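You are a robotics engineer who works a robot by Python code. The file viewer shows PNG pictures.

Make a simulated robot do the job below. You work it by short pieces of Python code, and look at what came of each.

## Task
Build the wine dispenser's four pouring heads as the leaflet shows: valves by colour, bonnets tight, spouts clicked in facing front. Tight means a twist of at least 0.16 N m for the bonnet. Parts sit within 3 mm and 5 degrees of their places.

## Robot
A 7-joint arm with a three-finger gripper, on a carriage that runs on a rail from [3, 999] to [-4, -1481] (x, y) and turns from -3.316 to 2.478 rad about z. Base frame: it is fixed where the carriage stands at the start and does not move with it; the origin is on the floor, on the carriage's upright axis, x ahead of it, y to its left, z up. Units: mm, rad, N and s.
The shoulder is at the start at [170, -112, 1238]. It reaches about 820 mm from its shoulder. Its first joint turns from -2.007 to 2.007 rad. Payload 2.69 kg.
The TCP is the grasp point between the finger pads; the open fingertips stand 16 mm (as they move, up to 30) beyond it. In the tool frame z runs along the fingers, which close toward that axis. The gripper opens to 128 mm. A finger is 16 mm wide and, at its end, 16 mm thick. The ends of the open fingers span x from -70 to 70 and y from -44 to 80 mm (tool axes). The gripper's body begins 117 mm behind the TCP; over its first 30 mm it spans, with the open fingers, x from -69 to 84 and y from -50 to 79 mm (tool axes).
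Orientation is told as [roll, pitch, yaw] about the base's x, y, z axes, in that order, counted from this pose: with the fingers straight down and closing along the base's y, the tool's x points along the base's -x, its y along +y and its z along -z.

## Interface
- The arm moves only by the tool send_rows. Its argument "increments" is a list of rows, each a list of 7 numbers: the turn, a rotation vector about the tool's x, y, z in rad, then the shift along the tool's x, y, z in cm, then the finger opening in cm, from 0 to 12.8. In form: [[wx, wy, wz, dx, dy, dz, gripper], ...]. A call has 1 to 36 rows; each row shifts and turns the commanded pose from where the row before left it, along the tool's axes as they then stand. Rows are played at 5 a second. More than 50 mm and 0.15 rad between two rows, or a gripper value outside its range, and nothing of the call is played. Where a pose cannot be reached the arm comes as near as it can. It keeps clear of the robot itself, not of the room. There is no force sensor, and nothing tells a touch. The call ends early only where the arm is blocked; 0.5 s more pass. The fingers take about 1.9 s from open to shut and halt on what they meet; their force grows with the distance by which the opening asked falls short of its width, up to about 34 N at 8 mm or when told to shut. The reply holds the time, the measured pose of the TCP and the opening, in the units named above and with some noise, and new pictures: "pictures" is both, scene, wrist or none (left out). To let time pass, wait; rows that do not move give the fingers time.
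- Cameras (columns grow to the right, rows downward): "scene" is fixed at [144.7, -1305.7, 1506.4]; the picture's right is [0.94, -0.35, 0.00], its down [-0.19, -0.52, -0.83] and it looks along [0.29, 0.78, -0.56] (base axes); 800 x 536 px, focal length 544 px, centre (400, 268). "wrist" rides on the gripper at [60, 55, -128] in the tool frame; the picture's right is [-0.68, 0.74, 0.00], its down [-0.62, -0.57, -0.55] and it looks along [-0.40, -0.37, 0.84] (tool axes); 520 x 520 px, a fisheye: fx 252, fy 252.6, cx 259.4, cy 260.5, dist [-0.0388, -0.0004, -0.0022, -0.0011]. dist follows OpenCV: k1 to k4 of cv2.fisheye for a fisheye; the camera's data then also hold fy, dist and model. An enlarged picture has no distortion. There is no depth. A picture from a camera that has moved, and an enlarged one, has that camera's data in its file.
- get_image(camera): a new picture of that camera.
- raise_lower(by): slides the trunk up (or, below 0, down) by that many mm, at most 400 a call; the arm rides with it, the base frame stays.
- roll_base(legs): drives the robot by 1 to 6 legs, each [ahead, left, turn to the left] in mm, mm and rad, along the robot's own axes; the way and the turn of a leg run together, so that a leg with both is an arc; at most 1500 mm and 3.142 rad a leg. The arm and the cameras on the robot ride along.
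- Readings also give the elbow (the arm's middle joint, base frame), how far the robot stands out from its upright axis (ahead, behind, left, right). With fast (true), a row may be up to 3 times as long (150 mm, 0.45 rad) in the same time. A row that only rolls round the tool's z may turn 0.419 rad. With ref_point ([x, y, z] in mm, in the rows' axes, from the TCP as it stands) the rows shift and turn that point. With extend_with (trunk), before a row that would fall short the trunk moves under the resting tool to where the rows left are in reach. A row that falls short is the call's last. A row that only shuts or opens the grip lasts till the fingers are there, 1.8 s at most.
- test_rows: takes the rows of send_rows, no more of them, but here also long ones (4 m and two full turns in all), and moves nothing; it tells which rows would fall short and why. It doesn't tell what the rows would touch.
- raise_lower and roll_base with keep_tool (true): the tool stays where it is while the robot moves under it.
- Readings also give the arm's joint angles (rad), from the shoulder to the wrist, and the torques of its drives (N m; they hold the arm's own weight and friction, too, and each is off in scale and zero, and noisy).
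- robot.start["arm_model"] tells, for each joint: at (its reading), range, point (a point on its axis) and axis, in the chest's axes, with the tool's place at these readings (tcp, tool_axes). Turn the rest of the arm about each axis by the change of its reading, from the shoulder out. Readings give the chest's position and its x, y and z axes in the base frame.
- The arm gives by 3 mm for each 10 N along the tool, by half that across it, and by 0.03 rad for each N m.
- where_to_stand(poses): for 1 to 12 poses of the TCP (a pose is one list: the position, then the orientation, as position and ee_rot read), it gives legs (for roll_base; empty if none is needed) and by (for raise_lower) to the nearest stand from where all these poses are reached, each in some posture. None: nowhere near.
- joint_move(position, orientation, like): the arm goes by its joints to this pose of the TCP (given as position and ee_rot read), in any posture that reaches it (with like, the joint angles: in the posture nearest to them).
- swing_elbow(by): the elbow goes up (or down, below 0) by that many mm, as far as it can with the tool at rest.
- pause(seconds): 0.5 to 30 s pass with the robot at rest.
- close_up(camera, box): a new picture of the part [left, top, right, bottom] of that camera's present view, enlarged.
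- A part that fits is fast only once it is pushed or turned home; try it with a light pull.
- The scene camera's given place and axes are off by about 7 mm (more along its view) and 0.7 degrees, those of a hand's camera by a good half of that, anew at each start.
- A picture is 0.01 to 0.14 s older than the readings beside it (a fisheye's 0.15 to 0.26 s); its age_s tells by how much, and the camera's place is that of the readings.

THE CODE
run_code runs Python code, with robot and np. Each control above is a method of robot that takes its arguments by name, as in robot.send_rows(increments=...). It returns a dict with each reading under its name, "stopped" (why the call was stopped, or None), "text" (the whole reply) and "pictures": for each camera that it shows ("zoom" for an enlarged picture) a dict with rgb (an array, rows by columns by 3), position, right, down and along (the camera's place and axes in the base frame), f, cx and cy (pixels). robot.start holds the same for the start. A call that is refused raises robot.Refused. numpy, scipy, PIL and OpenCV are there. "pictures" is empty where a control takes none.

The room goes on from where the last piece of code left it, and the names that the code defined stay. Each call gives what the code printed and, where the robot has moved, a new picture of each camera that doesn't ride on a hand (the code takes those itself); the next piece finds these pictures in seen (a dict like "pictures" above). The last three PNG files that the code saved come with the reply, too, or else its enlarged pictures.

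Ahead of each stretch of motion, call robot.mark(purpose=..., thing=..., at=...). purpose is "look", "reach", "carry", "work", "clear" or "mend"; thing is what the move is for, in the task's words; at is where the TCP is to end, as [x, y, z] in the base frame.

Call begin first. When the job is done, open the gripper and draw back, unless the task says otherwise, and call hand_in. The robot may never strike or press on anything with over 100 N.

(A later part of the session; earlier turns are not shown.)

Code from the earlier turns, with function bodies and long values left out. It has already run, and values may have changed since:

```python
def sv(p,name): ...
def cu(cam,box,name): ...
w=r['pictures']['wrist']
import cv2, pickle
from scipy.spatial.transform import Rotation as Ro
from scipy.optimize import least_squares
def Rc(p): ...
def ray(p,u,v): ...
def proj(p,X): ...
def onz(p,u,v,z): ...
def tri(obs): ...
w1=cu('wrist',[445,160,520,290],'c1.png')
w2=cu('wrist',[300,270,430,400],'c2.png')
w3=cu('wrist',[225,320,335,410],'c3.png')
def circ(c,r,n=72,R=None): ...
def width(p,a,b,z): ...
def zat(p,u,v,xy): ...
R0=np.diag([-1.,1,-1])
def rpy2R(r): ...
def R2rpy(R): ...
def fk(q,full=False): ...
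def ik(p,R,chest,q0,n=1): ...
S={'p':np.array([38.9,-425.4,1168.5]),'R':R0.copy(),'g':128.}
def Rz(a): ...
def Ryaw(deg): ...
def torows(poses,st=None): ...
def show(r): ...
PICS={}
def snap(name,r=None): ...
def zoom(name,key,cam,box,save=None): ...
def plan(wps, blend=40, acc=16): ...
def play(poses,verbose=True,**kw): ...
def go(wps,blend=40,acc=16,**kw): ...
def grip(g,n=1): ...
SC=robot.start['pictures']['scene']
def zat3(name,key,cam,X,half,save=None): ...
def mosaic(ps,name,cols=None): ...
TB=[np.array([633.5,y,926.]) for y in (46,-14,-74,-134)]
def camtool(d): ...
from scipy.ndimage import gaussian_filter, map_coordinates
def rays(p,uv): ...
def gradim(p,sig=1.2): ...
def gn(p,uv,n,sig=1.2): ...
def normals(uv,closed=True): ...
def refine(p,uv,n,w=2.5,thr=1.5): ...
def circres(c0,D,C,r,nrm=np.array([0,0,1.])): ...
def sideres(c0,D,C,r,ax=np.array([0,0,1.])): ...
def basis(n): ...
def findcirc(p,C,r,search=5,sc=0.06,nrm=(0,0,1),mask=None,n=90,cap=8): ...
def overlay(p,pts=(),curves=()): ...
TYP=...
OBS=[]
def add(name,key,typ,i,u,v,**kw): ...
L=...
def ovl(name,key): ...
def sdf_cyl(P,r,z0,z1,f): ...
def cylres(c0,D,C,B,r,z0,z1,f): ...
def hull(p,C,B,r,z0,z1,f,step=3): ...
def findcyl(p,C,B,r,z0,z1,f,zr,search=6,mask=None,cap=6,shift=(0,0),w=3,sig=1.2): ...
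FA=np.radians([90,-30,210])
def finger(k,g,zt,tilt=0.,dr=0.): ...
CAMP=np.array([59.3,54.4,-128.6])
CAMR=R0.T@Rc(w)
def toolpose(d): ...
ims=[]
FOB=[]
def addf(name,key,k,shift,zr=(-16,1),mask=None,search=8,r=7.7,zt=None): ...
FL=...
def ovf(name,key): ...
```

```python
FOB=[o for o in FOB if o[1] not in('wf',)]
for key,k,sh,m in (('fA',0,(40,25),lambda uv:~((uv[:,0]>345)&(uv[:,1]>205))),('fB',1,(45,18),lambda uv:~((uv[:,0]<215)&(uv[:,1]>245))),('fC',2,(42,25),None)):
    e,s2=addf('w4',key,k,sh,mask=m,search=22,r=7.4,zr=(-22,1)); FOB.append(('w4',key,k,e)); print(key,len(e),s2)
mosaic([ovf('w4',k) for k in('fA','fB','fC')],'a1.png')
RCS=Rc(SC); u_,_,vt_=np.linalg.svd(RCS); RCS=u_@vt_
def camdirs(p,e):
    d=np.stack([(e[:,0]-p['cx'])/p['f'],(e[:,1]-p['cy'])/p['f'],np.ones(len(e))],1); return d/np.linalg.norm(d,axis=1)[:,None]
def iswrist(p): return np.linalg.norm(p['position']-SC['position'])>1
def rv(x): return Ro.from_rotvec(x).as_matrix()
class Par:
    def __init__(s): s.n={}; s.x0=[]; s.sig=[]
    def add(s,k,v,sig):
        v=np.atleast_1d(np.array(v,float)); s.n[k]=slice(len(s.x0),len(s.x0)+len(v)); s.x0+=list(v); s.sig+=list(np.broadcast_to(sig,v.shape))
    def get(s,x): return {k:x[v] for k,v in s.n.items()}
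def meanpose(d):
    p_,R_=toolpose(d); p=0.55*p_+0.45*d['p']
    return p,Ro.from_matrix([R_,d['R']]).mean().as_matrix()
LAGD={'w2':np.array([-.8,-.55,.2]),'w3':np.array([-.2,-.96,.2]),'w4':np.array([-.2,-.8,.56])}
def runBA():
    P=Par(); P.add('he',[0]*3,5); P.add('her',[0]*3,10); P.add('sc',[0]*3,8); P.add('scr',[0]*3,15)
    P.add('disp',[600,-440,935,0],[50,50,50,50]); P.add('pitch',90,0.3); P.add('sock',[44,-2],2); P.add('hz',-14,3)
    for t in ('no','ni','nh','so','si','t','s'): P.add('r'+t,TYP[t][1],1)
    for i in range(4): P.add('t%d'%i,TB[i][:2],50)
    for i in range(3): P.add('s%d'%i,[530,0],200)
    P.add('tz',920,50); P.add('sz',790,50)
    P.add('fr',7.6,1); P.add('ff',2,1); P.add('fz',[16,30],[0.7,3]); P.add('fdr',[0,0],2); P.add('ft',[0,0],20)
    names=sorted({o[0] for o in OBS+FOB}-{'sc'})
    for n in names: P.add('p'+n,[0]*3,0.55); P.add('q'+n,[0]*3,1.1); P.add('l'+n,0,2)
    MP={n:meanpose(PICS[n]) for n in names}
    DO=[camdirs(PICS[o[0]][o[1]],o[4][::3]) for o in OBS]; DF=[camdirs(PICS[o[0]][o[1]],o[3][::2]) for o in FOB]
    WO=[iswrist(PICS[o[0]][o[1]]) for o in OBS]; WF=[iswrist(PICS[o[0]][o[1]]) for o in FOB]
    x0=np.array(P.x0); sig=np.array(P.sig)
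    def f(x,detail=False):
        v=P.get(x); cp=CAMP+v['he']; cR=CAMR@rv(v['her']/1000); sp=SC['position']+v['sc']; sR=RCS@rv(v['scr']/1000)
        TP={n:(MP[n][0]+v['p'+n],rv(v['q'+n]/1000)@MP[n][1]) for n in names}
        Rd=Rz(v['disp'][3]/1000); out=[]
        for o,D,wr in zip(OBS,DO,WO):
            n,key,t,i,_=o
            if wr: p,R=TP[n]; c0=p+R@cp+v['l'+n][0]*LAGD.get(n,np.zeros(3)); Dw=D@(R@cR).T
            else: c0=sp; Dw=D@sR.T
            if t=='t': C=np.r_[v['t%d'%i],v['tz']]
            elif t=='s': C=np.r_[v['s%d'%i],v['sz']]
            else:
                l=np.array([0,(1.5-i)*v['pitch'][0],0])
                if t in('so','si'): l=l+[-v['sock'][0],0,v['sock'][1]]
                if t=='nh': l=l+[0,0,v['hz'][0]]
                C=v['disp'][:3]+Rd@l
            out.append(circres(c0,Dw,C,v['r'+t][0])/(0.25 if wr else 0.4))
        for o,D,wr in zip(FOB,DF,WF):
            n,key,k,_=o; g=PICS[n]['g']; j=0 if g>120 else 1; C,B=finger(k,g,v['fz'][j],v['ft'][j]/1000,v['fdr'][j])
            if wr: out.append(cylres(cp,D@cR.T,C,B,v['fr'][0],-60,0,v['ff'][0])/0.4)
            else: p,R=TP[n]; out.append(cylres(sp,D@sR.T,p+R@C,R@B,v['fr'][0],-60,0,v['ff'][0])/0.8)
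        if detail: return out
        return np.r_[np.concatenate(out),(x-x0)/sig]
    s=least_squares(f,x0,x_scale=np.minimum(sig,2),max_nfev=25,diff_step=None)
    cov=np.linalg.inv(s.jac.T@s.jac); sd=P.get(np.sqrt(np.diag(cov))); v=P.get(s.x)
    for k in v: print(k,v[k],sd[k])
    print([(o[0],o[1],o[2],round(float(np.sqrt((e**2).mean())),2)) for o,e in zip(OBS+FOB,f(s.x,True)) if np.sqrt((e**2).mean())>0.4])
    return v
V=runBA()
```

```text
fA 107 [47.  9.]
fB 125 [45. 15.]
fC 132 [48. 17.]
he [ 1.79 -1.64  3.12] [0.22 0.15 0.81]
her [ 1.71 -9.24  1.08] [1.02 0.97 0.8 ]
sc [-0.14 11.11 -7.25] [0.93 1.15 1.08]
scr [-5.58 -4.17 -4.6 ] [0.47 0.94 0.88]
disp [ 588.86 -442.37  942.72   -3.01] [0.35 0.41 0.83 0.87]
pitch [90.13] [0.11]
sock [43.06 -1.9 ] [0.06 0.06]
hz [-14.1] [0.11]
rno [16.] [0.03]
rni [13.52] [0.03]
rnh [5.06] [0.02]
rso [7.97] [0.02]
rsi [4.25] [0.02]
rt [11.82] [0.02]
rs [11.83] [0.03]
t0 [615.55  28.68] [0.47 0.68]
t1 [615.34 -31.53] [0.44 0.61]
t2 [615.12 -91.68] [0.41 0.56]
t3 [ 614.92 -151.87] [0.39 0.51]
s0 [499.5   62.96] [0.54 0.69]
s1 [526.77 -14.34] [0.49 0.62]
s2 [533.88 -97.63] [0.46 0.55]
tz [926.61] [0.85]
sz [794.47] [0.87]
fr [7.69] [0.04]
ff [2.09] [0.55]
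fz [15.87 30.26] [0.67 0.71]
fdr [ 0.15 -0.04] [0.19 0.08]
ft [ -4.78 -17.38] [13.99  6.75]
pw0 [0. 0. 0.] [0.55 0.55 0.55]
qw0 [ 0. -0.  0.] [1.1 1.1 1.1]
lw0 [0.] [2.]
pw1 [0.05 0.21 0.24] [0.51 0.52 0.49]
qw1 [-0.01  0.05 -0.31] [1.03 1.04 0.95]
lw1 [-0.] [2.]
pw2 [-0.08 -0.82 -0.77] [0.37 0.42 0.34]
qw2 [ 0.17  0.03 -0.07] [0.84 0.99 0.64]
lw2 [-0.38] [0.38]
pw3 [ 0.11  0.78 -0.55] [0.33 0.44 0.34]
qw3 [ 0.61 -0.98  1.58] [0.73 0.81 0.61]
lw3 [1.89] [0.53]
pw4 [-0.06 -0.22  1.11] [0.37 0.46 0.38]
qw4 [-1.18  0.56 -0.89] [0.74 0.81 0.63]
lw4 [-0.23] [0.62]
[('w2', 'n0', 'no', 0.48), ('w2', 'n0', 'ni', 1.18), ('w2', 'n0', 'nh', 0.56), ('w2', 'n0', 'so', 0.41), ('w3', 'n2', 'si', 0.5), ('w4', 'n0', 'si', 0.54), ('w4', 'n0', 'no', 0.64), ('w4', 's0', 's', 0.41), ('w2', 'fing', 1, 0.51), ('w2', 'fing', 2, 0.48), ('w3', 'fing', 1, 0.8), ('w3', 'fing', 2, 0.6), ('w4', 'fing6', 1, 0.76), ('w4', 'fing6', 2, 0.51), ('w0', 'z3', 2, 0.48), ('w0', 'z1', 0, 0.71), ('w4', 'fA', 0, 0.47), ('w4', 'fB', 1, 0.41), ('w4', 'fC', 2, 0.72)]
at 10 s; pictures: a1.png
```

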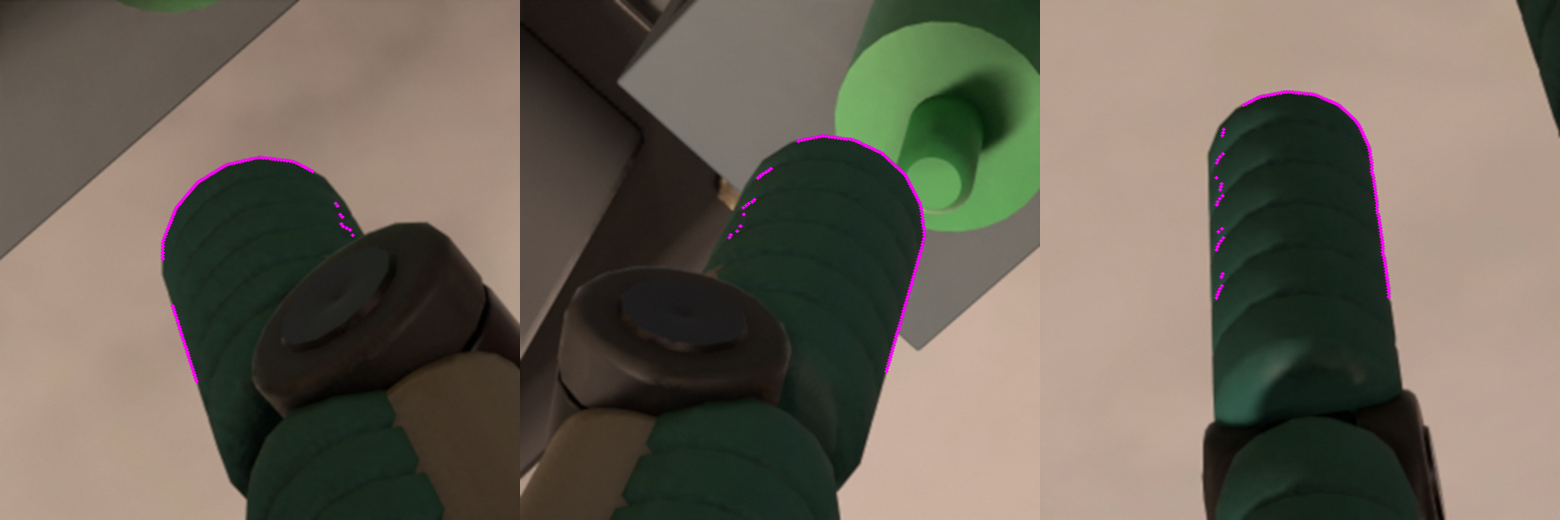

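```python
def calcam():
    return CAMP+V['he'],CAMR@rv(V['her']/1000),SC['position']+V['sc'],RCS@rv(V['scr']/1000)
def setpose(p,c,R):
    q=dict(p); q['position']=np.array(c,float); q['right'],q['down'],q['along']=R.T; return q
def cal(p,pose=None):
    cp,cR,sp,sR=calcam()
    if not iswrist(p): return setpose(p,sp,sR)
    P_,R_=pose if pose is not None else (np.zeros(3),np.eye(3))
    return setpose(p,P_+R_@cp,R_@cR)
FOB=[o for o in FOB if o[1] not in('fA','fB','fC')]
for key,k,m in (('fA',0,lambda uv:~((uv[:,0]>345)&(uv[:,1]>205))),('fB',1,lambda uv:~((uv[:,0]<215)&(uv[:,1]>245))),('fC',2,None)):
    C,B=finger(k,47.5,30.3); e,s2=findcyl(cal(PICS['w4'][key]),C,B,7.85,-60,0,2,(-24,1),search=1,mask=m,w=9); FOB.append(('w4',key,k,e)); print(key,len(e),s2)
mosaic([ovf('w4',k) for k in('fA','fB','fC')],'a1.png')
OBS=[o for o in OBS if not(o[0]=='w2' and o[1]=='n0' and o[2]=='ni')]
V=runBA()
```

```text
fA 142 [ 1. -1.]
fB 163 [-1.  0.]
fC 194 [-1.  1.]
he [ 1.84 -1.67  2.88] [0.21 0.14 0.81]
her [ 1.4  -8.23  0.27] [1.01 0.95 0.77]
sc [ 0.51 10.26 -6.54] [0.92 1.15 1.07]
scr [-5.71 -4.82 -5.28] [0.47 0.93 0.87]
disp [ 589.12 -442.29  942.9    -1.96] [0.35 0.41 0.83 0.85]
pitch [90.16] [0.11]
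sock [43.07 -1.89] [0.06 0.06]
hz [-14.] [0.11]
rno [16.01] [0.03]
rni [13.55] [0.03]
rnh [5.07] [0.02]
rso [7.98] [0.02]
rsi [4.25] [0.02]
rt [11.82] [0.02]
rs [11.83] [0.03]
t0 [615.35  28.93] [0.47 0.67]
t1 [615.2  -31.29] [0.44 0.61]
t2 [615.04 -91.46] [0.41 0.56]
t3 [ 614.9  -151.67] [0.39 0.51]
s0 [499.23  63.14] [0.54 0.69]
s1 [526.59 -14.17] [0.49 0.62]
s2 [533.79 -97.49] [0.45 0.55]
tz [926.8] [0.84]
sz [794.55] [0.87]
fr [7.86] [0.03]
ff [2.74] [0.54]
fz [15.89 30.14] [0.67 0.71]
fdr [0.32 0.02] [0.2  0.07]
ft [ -5.78 -21.78] [14.2   4.99]
pw0 [ 0. -0. -0.] [0.55 0.55 0.55]
qw0 [ 0. -0.  0.] [1.1 1.1 1.1]
lw0 [-0.] [2.]
pw1 [0.01 0.15 0.11] [0.51 0.52 0.49]
qw1 [-0.07 -0.01  0.02] [1.03 1.04 0.95]
lw1 [0.] [2.]
pw2 [ 0.16 -0.77 -0.75] [0.37 0.42 0.34]
qw2 [ 0.49 -0.13 -0.38] [0.84 0.99 0.64]
lw2 [-0.2] [0.38]
pw3 [ 0.08  0.76 -0.52] [0.33 0.44 0.34]
qw3 [ 0.48 -0.65  1.4 ] [0.73 0.81 0.61]
lw3 [1.76] [0.53]
pw4 [-0.24 -0.17  1.19] [0.37 0.46 0.38]
qw4 [-1.26  0.94 -1.1 ] [0.73 0.81 0.63]
lw4 [-0.4] [0.62]
[('w2', 'n0', 'no', 0.43), ('w2', 'n0', 'nh', 0.58), ('w3', 'n2', 'si', 0.5), ('w4', 'n0', 'si', 0.52), ('w4', 'n0', 'no', 0.64), ('w4', 's0', 's', 0.41), ('w3', 'fing', 1, 0.63), ('w3', 'fing', 2, 0.58), ('w4', 'fing6', 1, 0.86), ('w4', 'fing6', 2, 0.59), ('w0', 'z1', 0, 0.5)]
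at 10 s; pictures: a1.png
```

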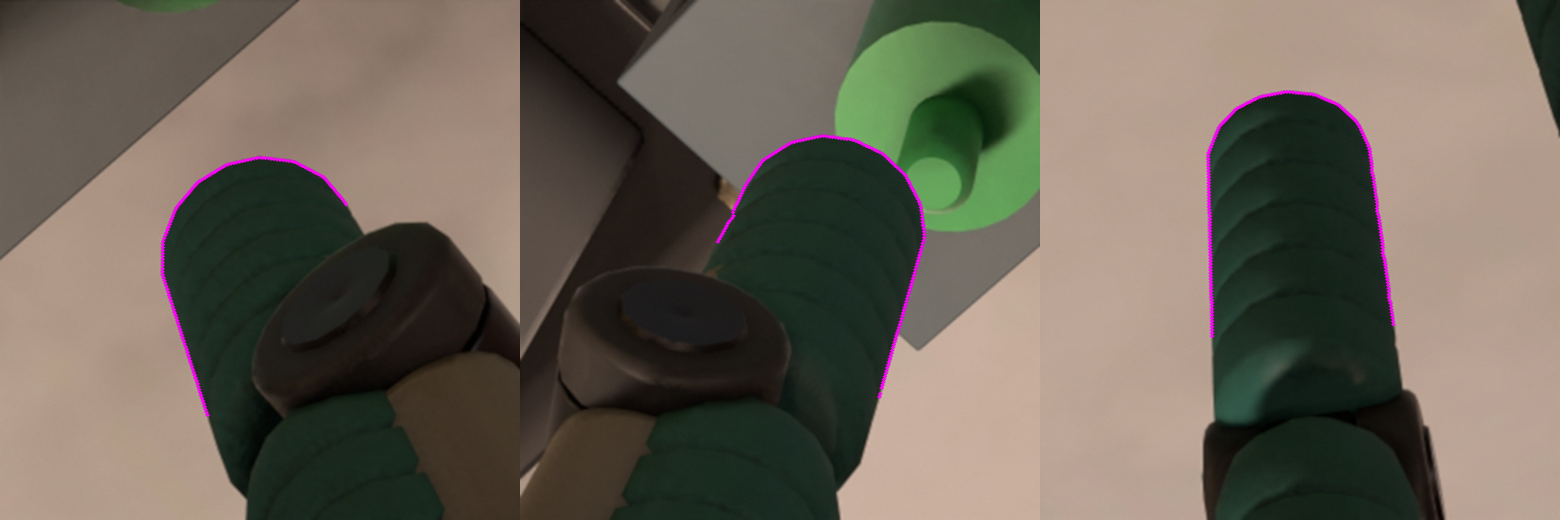

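```python
def rest(n=1): return [(S['p'].copy(),S['R'].copy(),S['g'])]*n
def seq(*parts,hold=1,**kw):
    # parts: ('m',wps,blend) or ('g',opening) ; one flowing call
    keep=dict(S); poses=[]
    for pt in parts:
        if pt[0]=='m': ps=plan(pt[1],*pt[2:])
        elif pt[0]=='g': ps=[(S['p'].copy(),S['R'].copy(),pt[1])]
        elif pt[0]=='w': ps=rest(pt[1])
        elif pt[0]=='p': ps=pt[1]
        poses+=ps; S['p'],S['R'],S['g']=ps[-1][0].copy(),ps[-1][1].copy(),ps[-1][2]
    poses+=rest(hold); S.update(keep)
    return play(poses,**kw)
TB=[np.r_[V['t%d'%i],V['tz']] for i in range(4)]
def dispP(i,t='n'):
    l=np.array([0,(1.5-i)*V['pitch'][0],0])
    if t=='s': l=l+[-V['sock'][0],0,V['sock'][1]]
    return V['disp'][:3]+Rz(V['disp'][3]/1000)@l
NK=[dispP(i) for i in range(4)]; print(NK)
T=TB[3]
robot.mark(purpose='reach',thing='green tube',at=[T[0],T[1],946])
r=seq(('m',[([T[0],T[1],982],None,42),([T[0],T[1],946],None,38,25)],12),('w',1),('g',17))
d=snap('t3g')
zat3('t3g','sc','scene',T,30,'a1.png')
zoom('t3g','wf','wrist',[205,185,315,295],'a2.png')
```

```text
[array([ 589.39, -307.05,  942.9 ]), array([ 589.21, -397.21,  942.9 ]), array([ 589.03, -487.37,  942.9 ]), array([ 588.86, -577.54,  942.9 ])]
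t 12.5 cmd [ 614.9  -151.67  946.  ] err [ 0.4  -1.33  2.4 ] rot err(mrad) [-1. -3. -3.] g 24.3 tq [0.14, -0.48, -14.59, -3.53, 0.1, -0.12, -0.09]
at 13 s; pictures: scene, a1.png, a2.png
```

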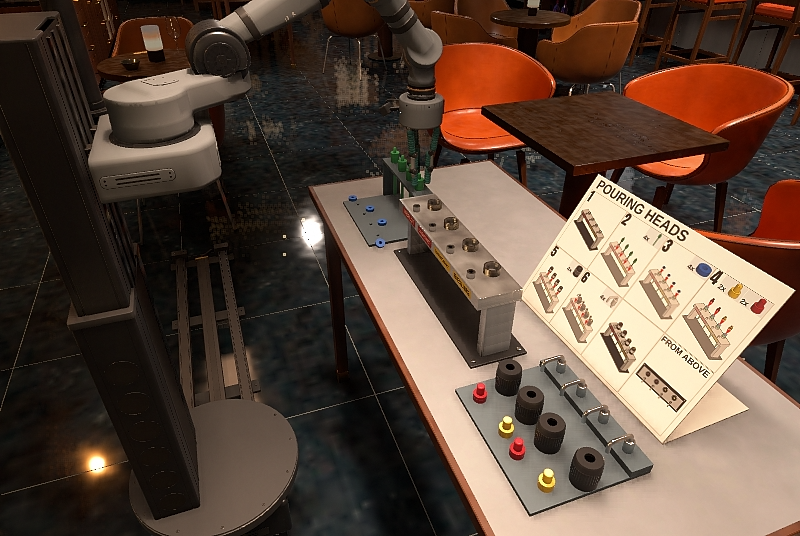

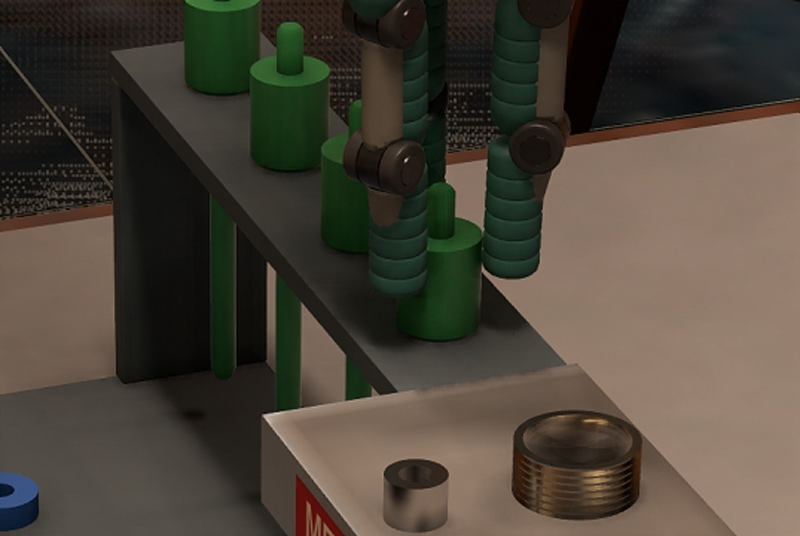

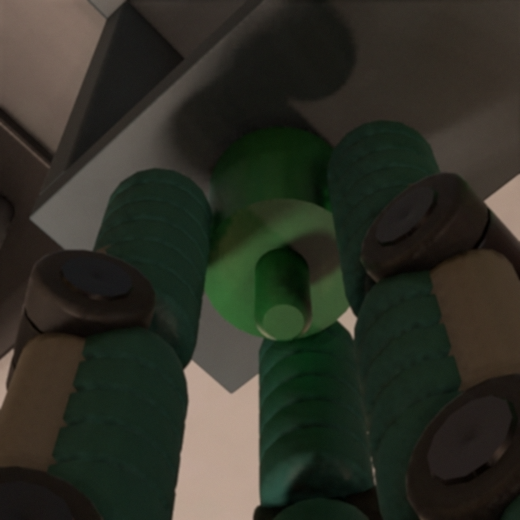

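```python
p=cal(PICS['t3g']['wf']); e,C=findcirc(p,[0,0,20],11.82,search=8,nrm=(0,0,1)); print('head top in tool',C,len(e))
pp,RR=meanpose(PICS['t3g']); print(pp,pp+RR@C)
robot.mark(purpose='carry',thing='green tube',at=[NK[3][0],NK[3][1],976])
r=seq(('m',[([T[0],T[1],1075],None,17,35),([610,-200,1118],None,17),([NK[3][0],NK[3][1]+30,1118],None,17),([NK[3][0],NK[3][1],1106],None,17)],[22,30,15]),hold=2)
d=snap('t3h')
zat3('t3h','sc','scene',NK[3]+[0,0,60],50,'a1.png')
zat3('t3h','scn','scene',NK[3]+[0,0,10],22)
zoom('t3h','wf','wrist',[215,130,335,270],'a2.png')
zat3('t3h','wn','wrist',NK[3]+[3,0,0],36)
mosaic([PICS['t3h']['scn'],PICS['t3h']['wn']],'a3.png')
```

```text
head top in tool [ 0.31  0.03 20.3 ] 62
[ 615.37 -152.45  947.21] [ 615.12 -152.45  926.91]
t 16.5 cmd [ 588.86 -577.54 1106.  ] err [ 1.04  1.04 -0.1 ] rot err(mrad) [1. 0. 0.] g 23.3 tq [-0.35, -0.03, -15.6, -4.73, 0.18, -0.17, -0.04]
at 16 s; pictures: scene, a1.png, a2.png, a3.png
```

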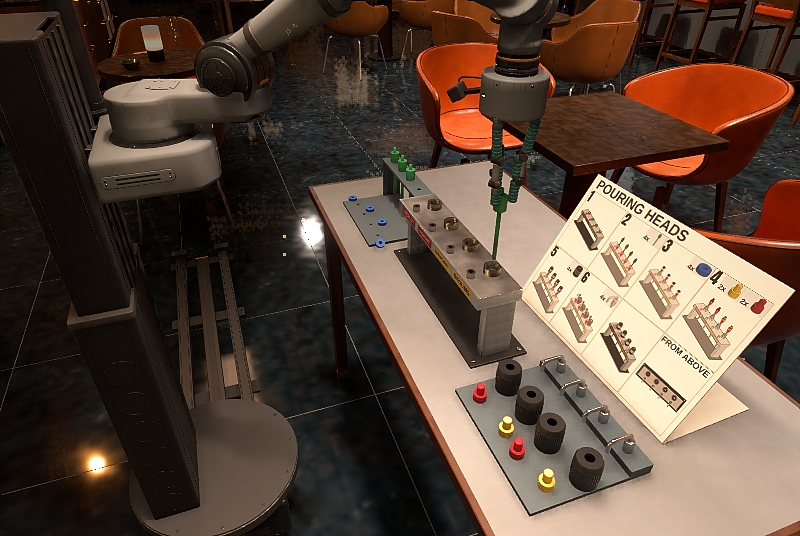

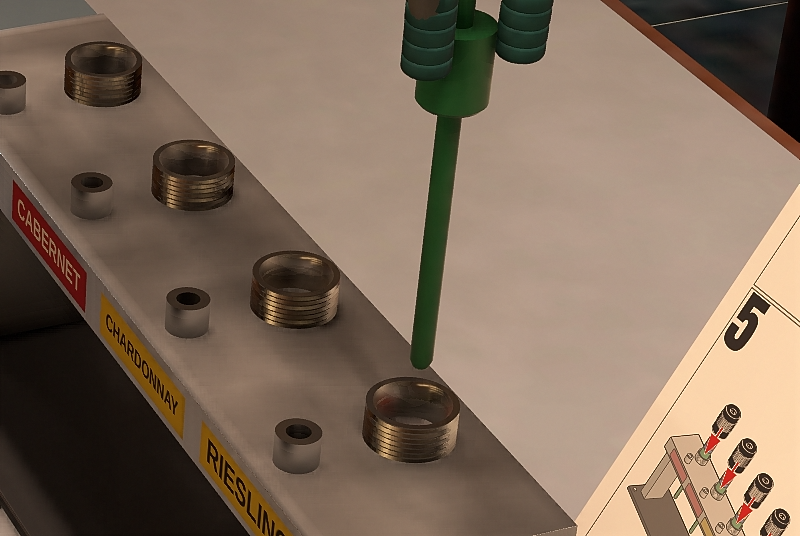

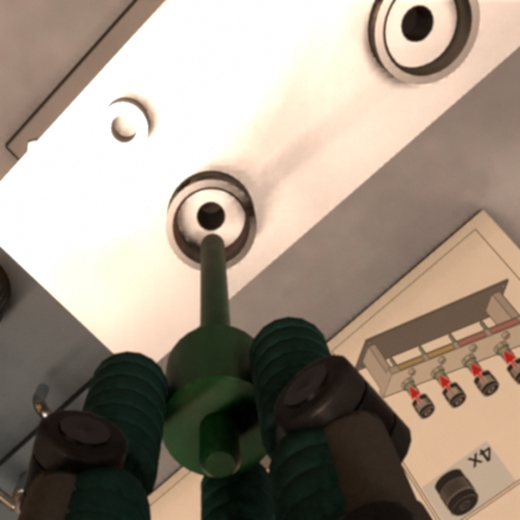

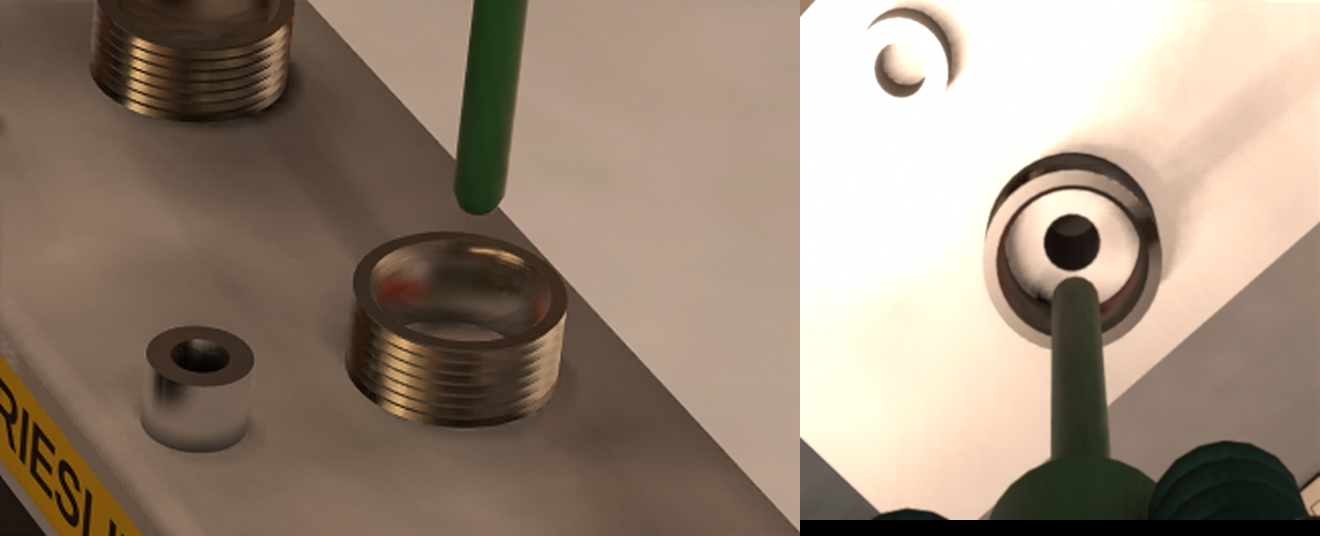

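```python
def localize(name,feats,search=8,show=None,sp=0.8,sr=1.2):
    d=PICS[name]; P0,R0_=meanpose(d); cp,cR,_,_=calcam(); ob=[]
    for f in feats:
        key,C,r=f[:3]; kw=dict(search=search,sc=0.02); kw.update(f[3] if len(f)>3 else {})
        e,_=findcirc(cal(d[key],(P0,R0_)),C,r,**kw); ob.append((key,np.array(C,float),r,e,camdirs(d[key],e)))
    def fn(x):
        p=P0+x[:3]; R=rv(x[3:]/1000)@R0_
        return np.r_[np.concatenate([circres(p+R@cp,D@(R@cR).T,C,r)/0.3 for _,C,r,_,D in ob]),x[:3]/sp,x[3:]/sr]
    s=least_squares(fn,np.zeros(6),loss='soft_l1'); d['pose']=(P0+s.x[:3],rv(s.x[3:]/1000)@R0_)
    d['locE']=[(o[0],o[3]) for o in ob]
    print('loc: shift',s.x[:3],'rot',s.x[3:],'rms',round(0.3*np.sqrt((s.fun[:-6]**2).mean()),3),[len(o[3]) for o in ob],'pose-cmd',d['pose'][0]-d['cmd'][0],(Ro.from_matrix(d['pose'][1]@d['cmd'][1].T).as_rotvec()*1000).round(1))
    return d['pose']
def calp(name,key):
    d=PICS[name]; return cal(d[key],d.get('pose') or meanpose(d))
def fitpart(name,C0,feats,B0=np.eye(3),prior=(5,5,5,50,50),search=10,save=None,iters=2):
    # feats: (key,'cyl',(r,z0,z1,f),zr,kw) or (key,'circ',(r,z),kw); part z is up
    C=np.array(C0,float); B=B0.copy(); x=np.zeros(5)
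    for it in range(iters):
        ob=[]
        for f in feats:
            p=calp(name,f[0]); kw=dict(f[-1]) if isinstance(f[-1],dict) else {}
            kw.setdefault('search',search)
            if it>0: kw['search']=1
            if f[1]=='cyl': e,_=findcyl(p,C,B,*f[2],f[3],**kw)
            else: kw.setdefault('sc',0.02); e,_=findcirc(p,C+B[:,2]*f[2][1],f[2][0],nrm=B[:,2],**kw)
            ob.append((f,p,e,rays(p,e)))
        def fn(x):
            C_=C0+x[:3]; B_=rv(np.r_[x[3:],0]/1000)@B0; o=[]
            for f,p,e,D in ob:
                if len(e)==0: continue
                o.append((cylres(p['position'],D,C_,B_,*f[2]) if f[1]=='cyl' else circres(p['position'],D,C_+B_[:,2]*f[2][1],f[2][0],B_[:,2]))/0.25)
            return np.r_[np.concatenate(o),x/np.array(prior)*0.3]
        s=least_squares(fn,x,loss='soft_l1' if it==0 else 'cauchy',f_scale=0.7,x_scale=[1,1,1,10,10]); x=s.x
        C=C0+x[:3]; B=rv(np.r_[x[3:],0]/1000)@B0
    print('part',C,'axis lean(mrad)',(B[:2,2]*1000).round(1),'med res',round(0.25*np.median(np.abs(s.fun[:-5])),3),[len(o[2]) for o in ob])
    if save:
        keys=list(dict.fromkeys([f[0] for f in feats]+[k for k,_ in PICS[name].get('locE',[])]))
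        mosaic([overlay(PICS[name][k],[o[2] for o in ob if o[0][0]==k]+[e for kk,e in PICS[name].get('locE',[]) if kk==k]) for k in keys],save,2)
    return C,B
RN=dict(no=V['rno'][0],ni=V['rni'][0],nh=V['rnh'][0],so=V['rso'][0],si=V['rsi'][0])
def neckfeats(key,i): return [(key,NK[i],RN['no']),(key,NK[i]+[0,0,-14],RN['nh'])]
pose=localize('t3h',neckfeats('wn',3)+[('wn',dispP(3,'s'),RN['si'])]+[('wf',NK[2]+[0,0,-14],RN['nh'])])
TL=103.5
def tubefeats(): return [('sc','cyl',(3.9,0,TL+10,3),(-1,TL-15)),('scn','cyl',(3.9,0,TL+10,3),(-1,TL-15)),('wn','cyl',(3.9,0,TL+10,3),(-1,55)),('wf','circ',(11.82,TL+28)),('sc','cyl',(11.82,TL,TL+28,0.3),(TL-1,TL+8))]
C,B=fitpart('t3h',pose[0]+pose[1]@[0,0,20.3+28+TL],tubefeats(),search=12,save='a1.png')
print('tip - neck',C-NK[3],'head - neck',C+B[:,2]*TL-NK[3])
```

```text
loc: shift [ 0.74 -0.82  0.07] rot [-0.67 -0.32  0.79] rms 0.076 [77, 90, 71, 90] pose-cmd [1.18 0.07 0.21] [0.1 0.7 1.5]
part [ 589.84 -578.03  955.68] axis lean(mrad) [0.8 6.4] med res 0.092 [153, 130, 100, 56, 45]
tip - neck [ 0.99 -0.5  12.77] head - neck [  1.07   0.16 116.27]
at 16 s; pictures: a1.png
```

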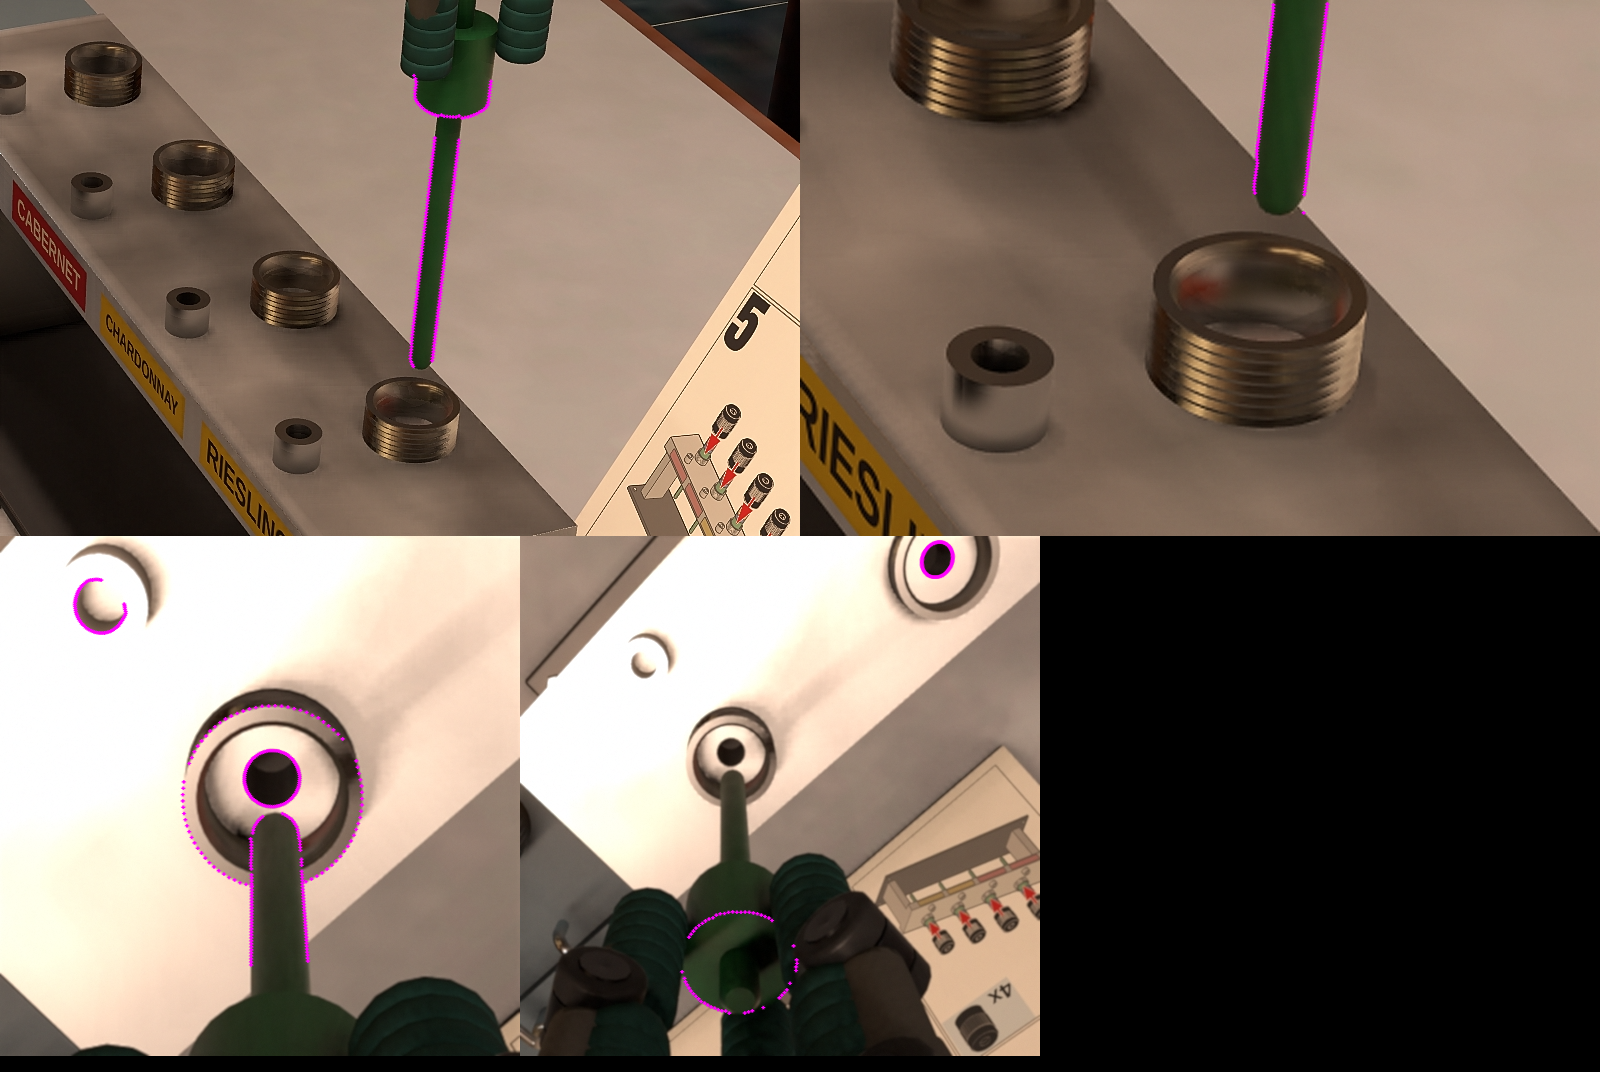

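```python
xy=S['p'][:2]+[-1.0,0.3]
r=seq(('m',[([*xy,1092],None,17,15),([*xy,1060],None,17,12)],5),hold=1)
d=snap('t3i')
zat3('t3i','sc','scene',NK[3]+[0,0,40],50)
zoom('t3i','wf','wrist',[215,130,335,270]); zat3('t3i','wn','wrist',NK[3]+[3,0,0],36)
pose=localize('t3i',[('wn',NK[3],RN['no']),('wn',NK[3],RN['ni'])])
e,C=findcirc(cal(d['wf']),[0,0,20.3],11.82,search=5,sc=0.02); print('head top in tool',C,len(e))
mosaic([d['sc'],d['wn']],'a1.png')
```

```text
t 17.8 cmd [ 587.86 -577.24 1060.  ] err [1.14 0.64 1.7 ] rot err(mrad) [ 1. -0. -2.] g 23.3 tq [-0.19, -0.31, -15.71, -4.56, 0.13, -0.07, -0.09]
loc: shift [-0.    0.12  0.77] rot [ 0.02 -0.01  0.  ] rms 0.047 [78, 80] pose-cmd [0.63 0.16 1.96] [ 0.1  0.7 -1.6]
head top in tool [-0.4  -0.25 20.47] 58
at 18 s; pictures: scene, a1.png
```

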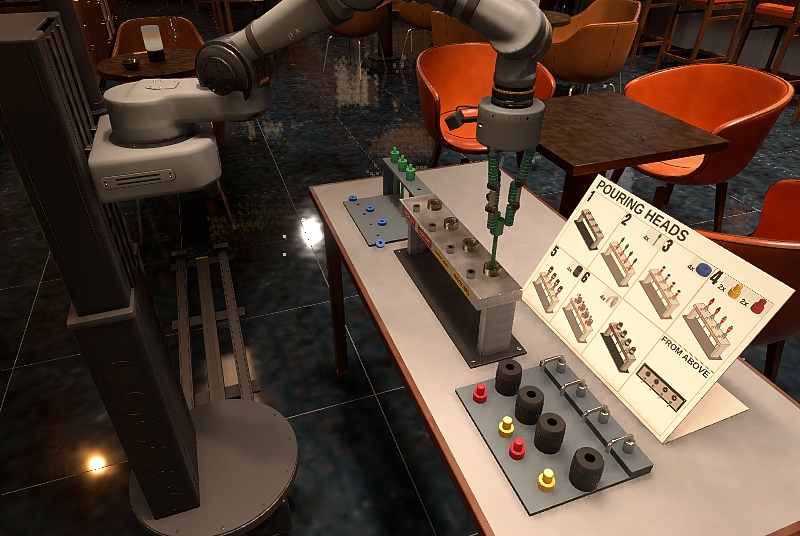

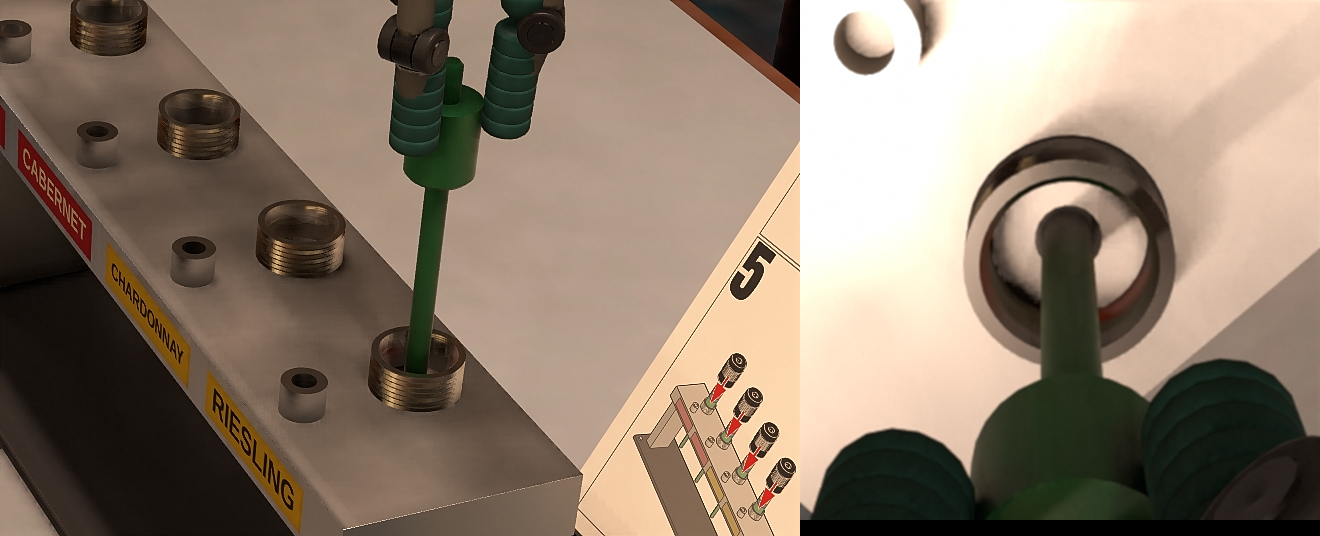

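```python
zat3('t3i','b0','wrist',[555,-730,835],30); zat3('t3i','v0','wrist',[500,-740,810],30); zat3('t3i','sp0','wrist',[640,-720,820],30)
xy=S['p'][:2]+[-0.5,-0.3]
r=seq(('m',[([*xy,990],None,17,28),([*xy,974.8],None,17,10)],3),hold=1)
d=snap('t3s'); zat3('t3s','sc','scene',NK[3]+[0,0,0],30,'a1.png')
zoom('t3s','wf','wrist',[205,185,315,295]); e,C=findcirc(cal(d['wf']),[0,0,20.3],11.82,search=5,sc=0.02); print('head top in tool',C,len(e))
mosaic([PICS['t3i'][k] for k in ('b0','v0','sp0')]+[d['wf']],'a2.png',2)
```

```text
t 19.4 cmd [ 587.36 -577.54  974.8 ] err [0.74 0.44 3.3 ] rot err(mrad) [ 1. -0. -2.] g 23.3 tq [-0.38, -0.34, -14.63, -3.86, 0.12, -0.18, -0.04]
head top in tool [-0.12 -0.04 19.92] 56
at 19 s; pictures: scene, a1.png, a2.png
```

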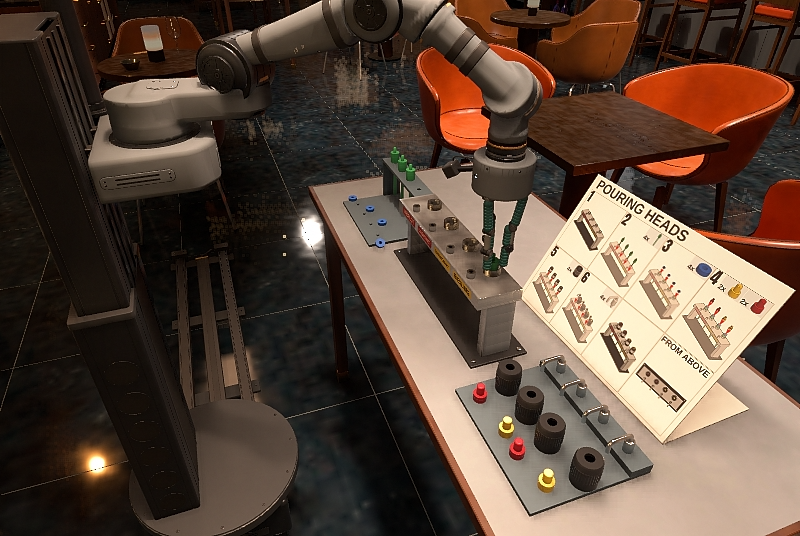

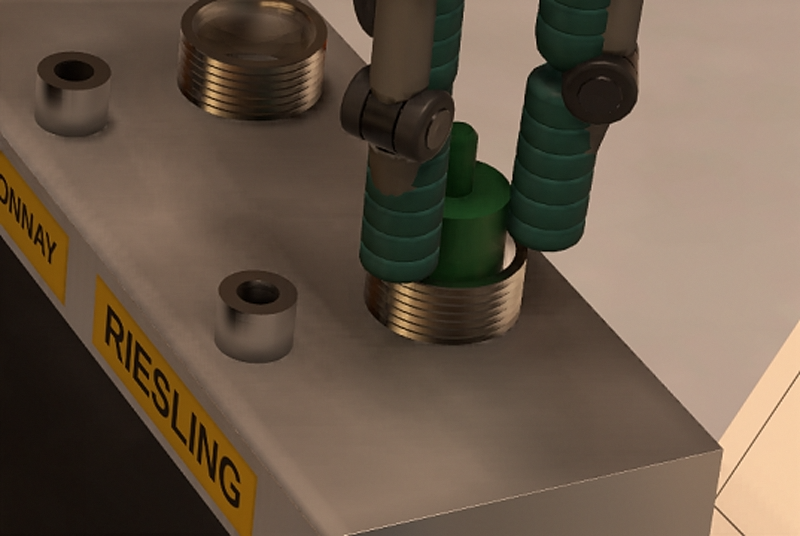

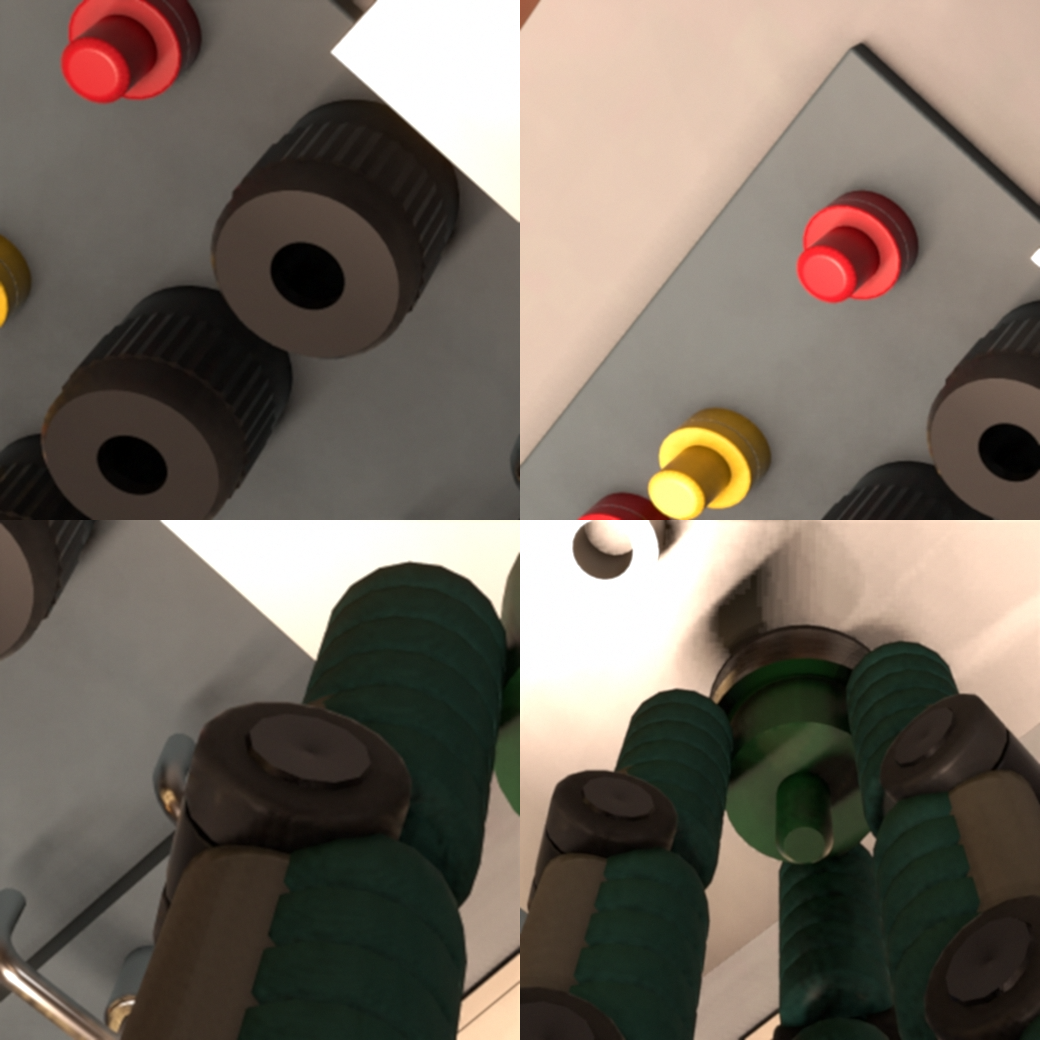

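```python
def tube_fetch(ti,ni):
    T=TB[ti]; p=S['p'].copy()
    robot.mark(purpose='clear',thing='green tube',at=[p[0],p[1],1012])
    seq(('g',38),hold=0,verbose=False)
    robot.mark(purpose='reach',thing='green tube',at=[T[0],T[1],946])
    seq(('m',[([p[0],p[1],1022],None,38),([T[0],T[1],1012],None,38),([T[0]-.3,T[1]+.3,944.6],None,38,28)],[18,30]),('w',1),('g',17))
    d=snap('t%dg'%ti); zoom('t%dg'%ti,'wf','wrist',[205,185,315,295]); e,C=findcirc(cal(d['wf']),[0,0,20.3],11.82,search=6,sc=0.03); print('head top in tool',C,len(e))
    assert abs(d['g']-23.8)<1.5 and abs(C[2]-20)<3
    N=NK[ni]; robot.mark(purpose='carry',thing='green tube',at=[N[0],N[1],976])
    seq(('m',[([T[0],T[1],1075],None,17,35),([T[0]-4,T[1]-45,1118],None,17),([N[0]-.8,N[1]+30,1118],None,17),([N[0]-.8,N[1],1105],None,17)],[22,30,15]),hold=2)
    name='t%dh'%ti; d=snap(name)
    zat3(name,'sc','scene',N+[0,0,60],50); zat3(name,'scn','scene',N+[0,0,10],22); zoom(name,'wf','wrist',[215,130,335,270]); zat3(name,'wn','wrist',N+[3,0,0],36)
    pose=localize(name,neckfeats('wn',ni))
    C2,B=fitpart(name,pose[0]+pose[1]@[0,0,C[2]+28+TL],tubefeats(),search=10,save='a1.png')
    print('tip - neck',C2-N,'head - neck',C2+B[:,2]*TL-N)
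    return C[2],(C2-N)[:2],(C2+B[:,2]*TL-N)[:2]
TL=102.3
res=tube_fetch(2,2)
```

```text
t 25.3 cmd [614.74 -91.16 944.6 ] err [-0.44  0.56  0.8 ] rot err(mrad) [ 1. -0. -2.] g 23.3 tq [0.15, -0.51, -15.13, -3.65, 0.11, -0.11, -0.11]
head top in tool [ 0.66  0.3  16.2 ] 33
Traceback (most recent call last):
  File "code29", line 19, in <module>
    res=tube_fetch(2,2)
  File "code29", line 9, in tube_fetch
    assert abs(d['g']-23.8)<1.5 and abs(C[2]-20)<3
           ^^^^^^^^^^^^^^^^^^^^^^^^^^^^^^^^^^^^^^^
AssertionError
at 25 s; pictures: scene, 124_zoom.png
```

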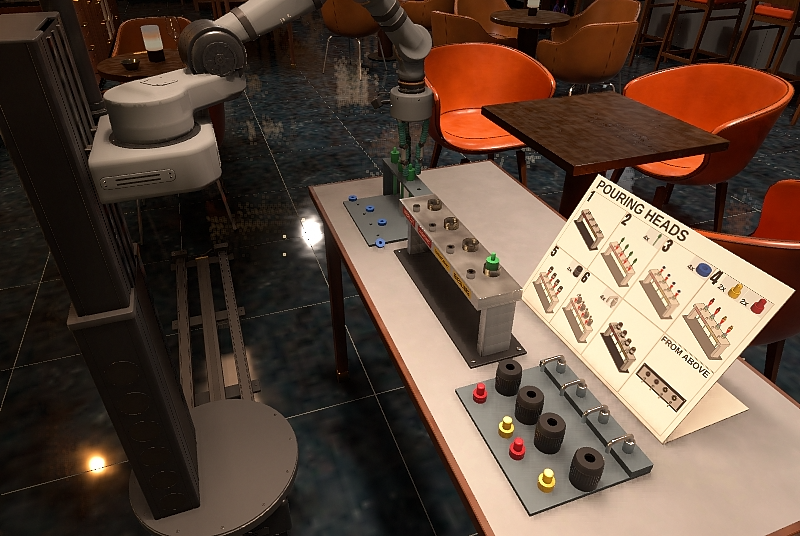

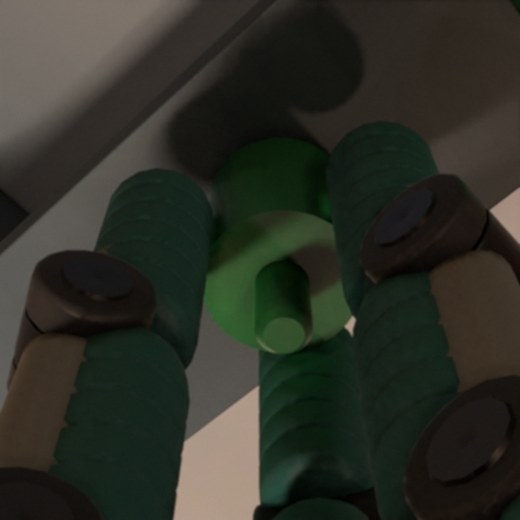

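```python
def heldz(name,key,r,z0,rng=6):
    p=cal(PICS[name][key]); best=None
    for z in np.arange(z0-rng,z0+rng,.25):
        uv=proj(p,circ([0,0,z],r,90)); nn=normals(uv)
        sc=max((6*np.tanh(gn(p,uv+np.array([du,0]),nn)/6)).mean() for du in (-3,-2,-1,0,1,2,3))
        if best is None or sc>best[0]: best=(sc,z)
    return best[1]
print(heldz('t3g','wf',11.82,19),heldz('t2g','wf',11.82,19),heldz('t3s','wf',11.82,19))
def tube_carry(ti,ni):
    T=TB[ti]; hz=heldz('t%dg'%ti,'wf',11.82,19); print('held z',hz); assert 15.5<hz<24
    N=NK[ni]; robot.mark(purpose='carry',thing='green tube',at=[N[0],N[1],976])
    seq(('m',[([T[0],T[1],1075],None,17,35),([T[0]-4,T[1]-45,1118],None,17),([N[0]-.8,N[1]+30,1118],None,17),([N[0]-.8,N[1],1085+hz],None,17)],[22,30,15]),hold=2)
    name='t%dh'%ti; d=snap(name)
    zat3(name,'sc','scene',N+[0,0,60],50); zat3(name,'scn','scene',N+[0,0,10],22); zoom(name,'wf','wrist',[215,130,335,270]); zat3(name,'wn','wrist',N+[3,0,0],36)
    pose=localize(name,neckfeats('wn',ni))
    C2,B=fitpart(name,pose[0]+pose[1]@[0,0,hz+28+TL],tubefeats(),search=10,save='a1.png')
    print('tip - neck',C2-N,'head - neck',C2+B[:,2]*TL-N)
    return hz,(C2-N)[:2],(C2+B[:,2]*TL-N)[:2]
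res=tube_carry(2,2)
```

```text
20.75 17.0 19.75
held z 17.0
t 29.0 cmd [ 588.23 -487.37 1102.  ] err [-0.93 -0.13  0.3 ] rot err(mrad) [ 1. -0. -2.] g 23.3 tq [-0.37, -0.23, -14.32, -4.48, 0.03, -0.17, -0.03]
loc: shift [ 1.98  0.23 -0.23] rot [ 0.05 -0.22  0.  ] rms 0.043 [77, 88] pose-cmd [0.37 0.29 0.24] [ 0.   0.2 -2.1]
part [ 588.22 -488.17  955.44] axis lean(mrad) [1.2 8.1] med res 0.072 [153, 149, 111, 58, 41]
tip - neck [-0.81 -0.79 12.54] head - neck [ -0.69   0.04 114.84]
at 29 s; pictures: scene, a1.png
```

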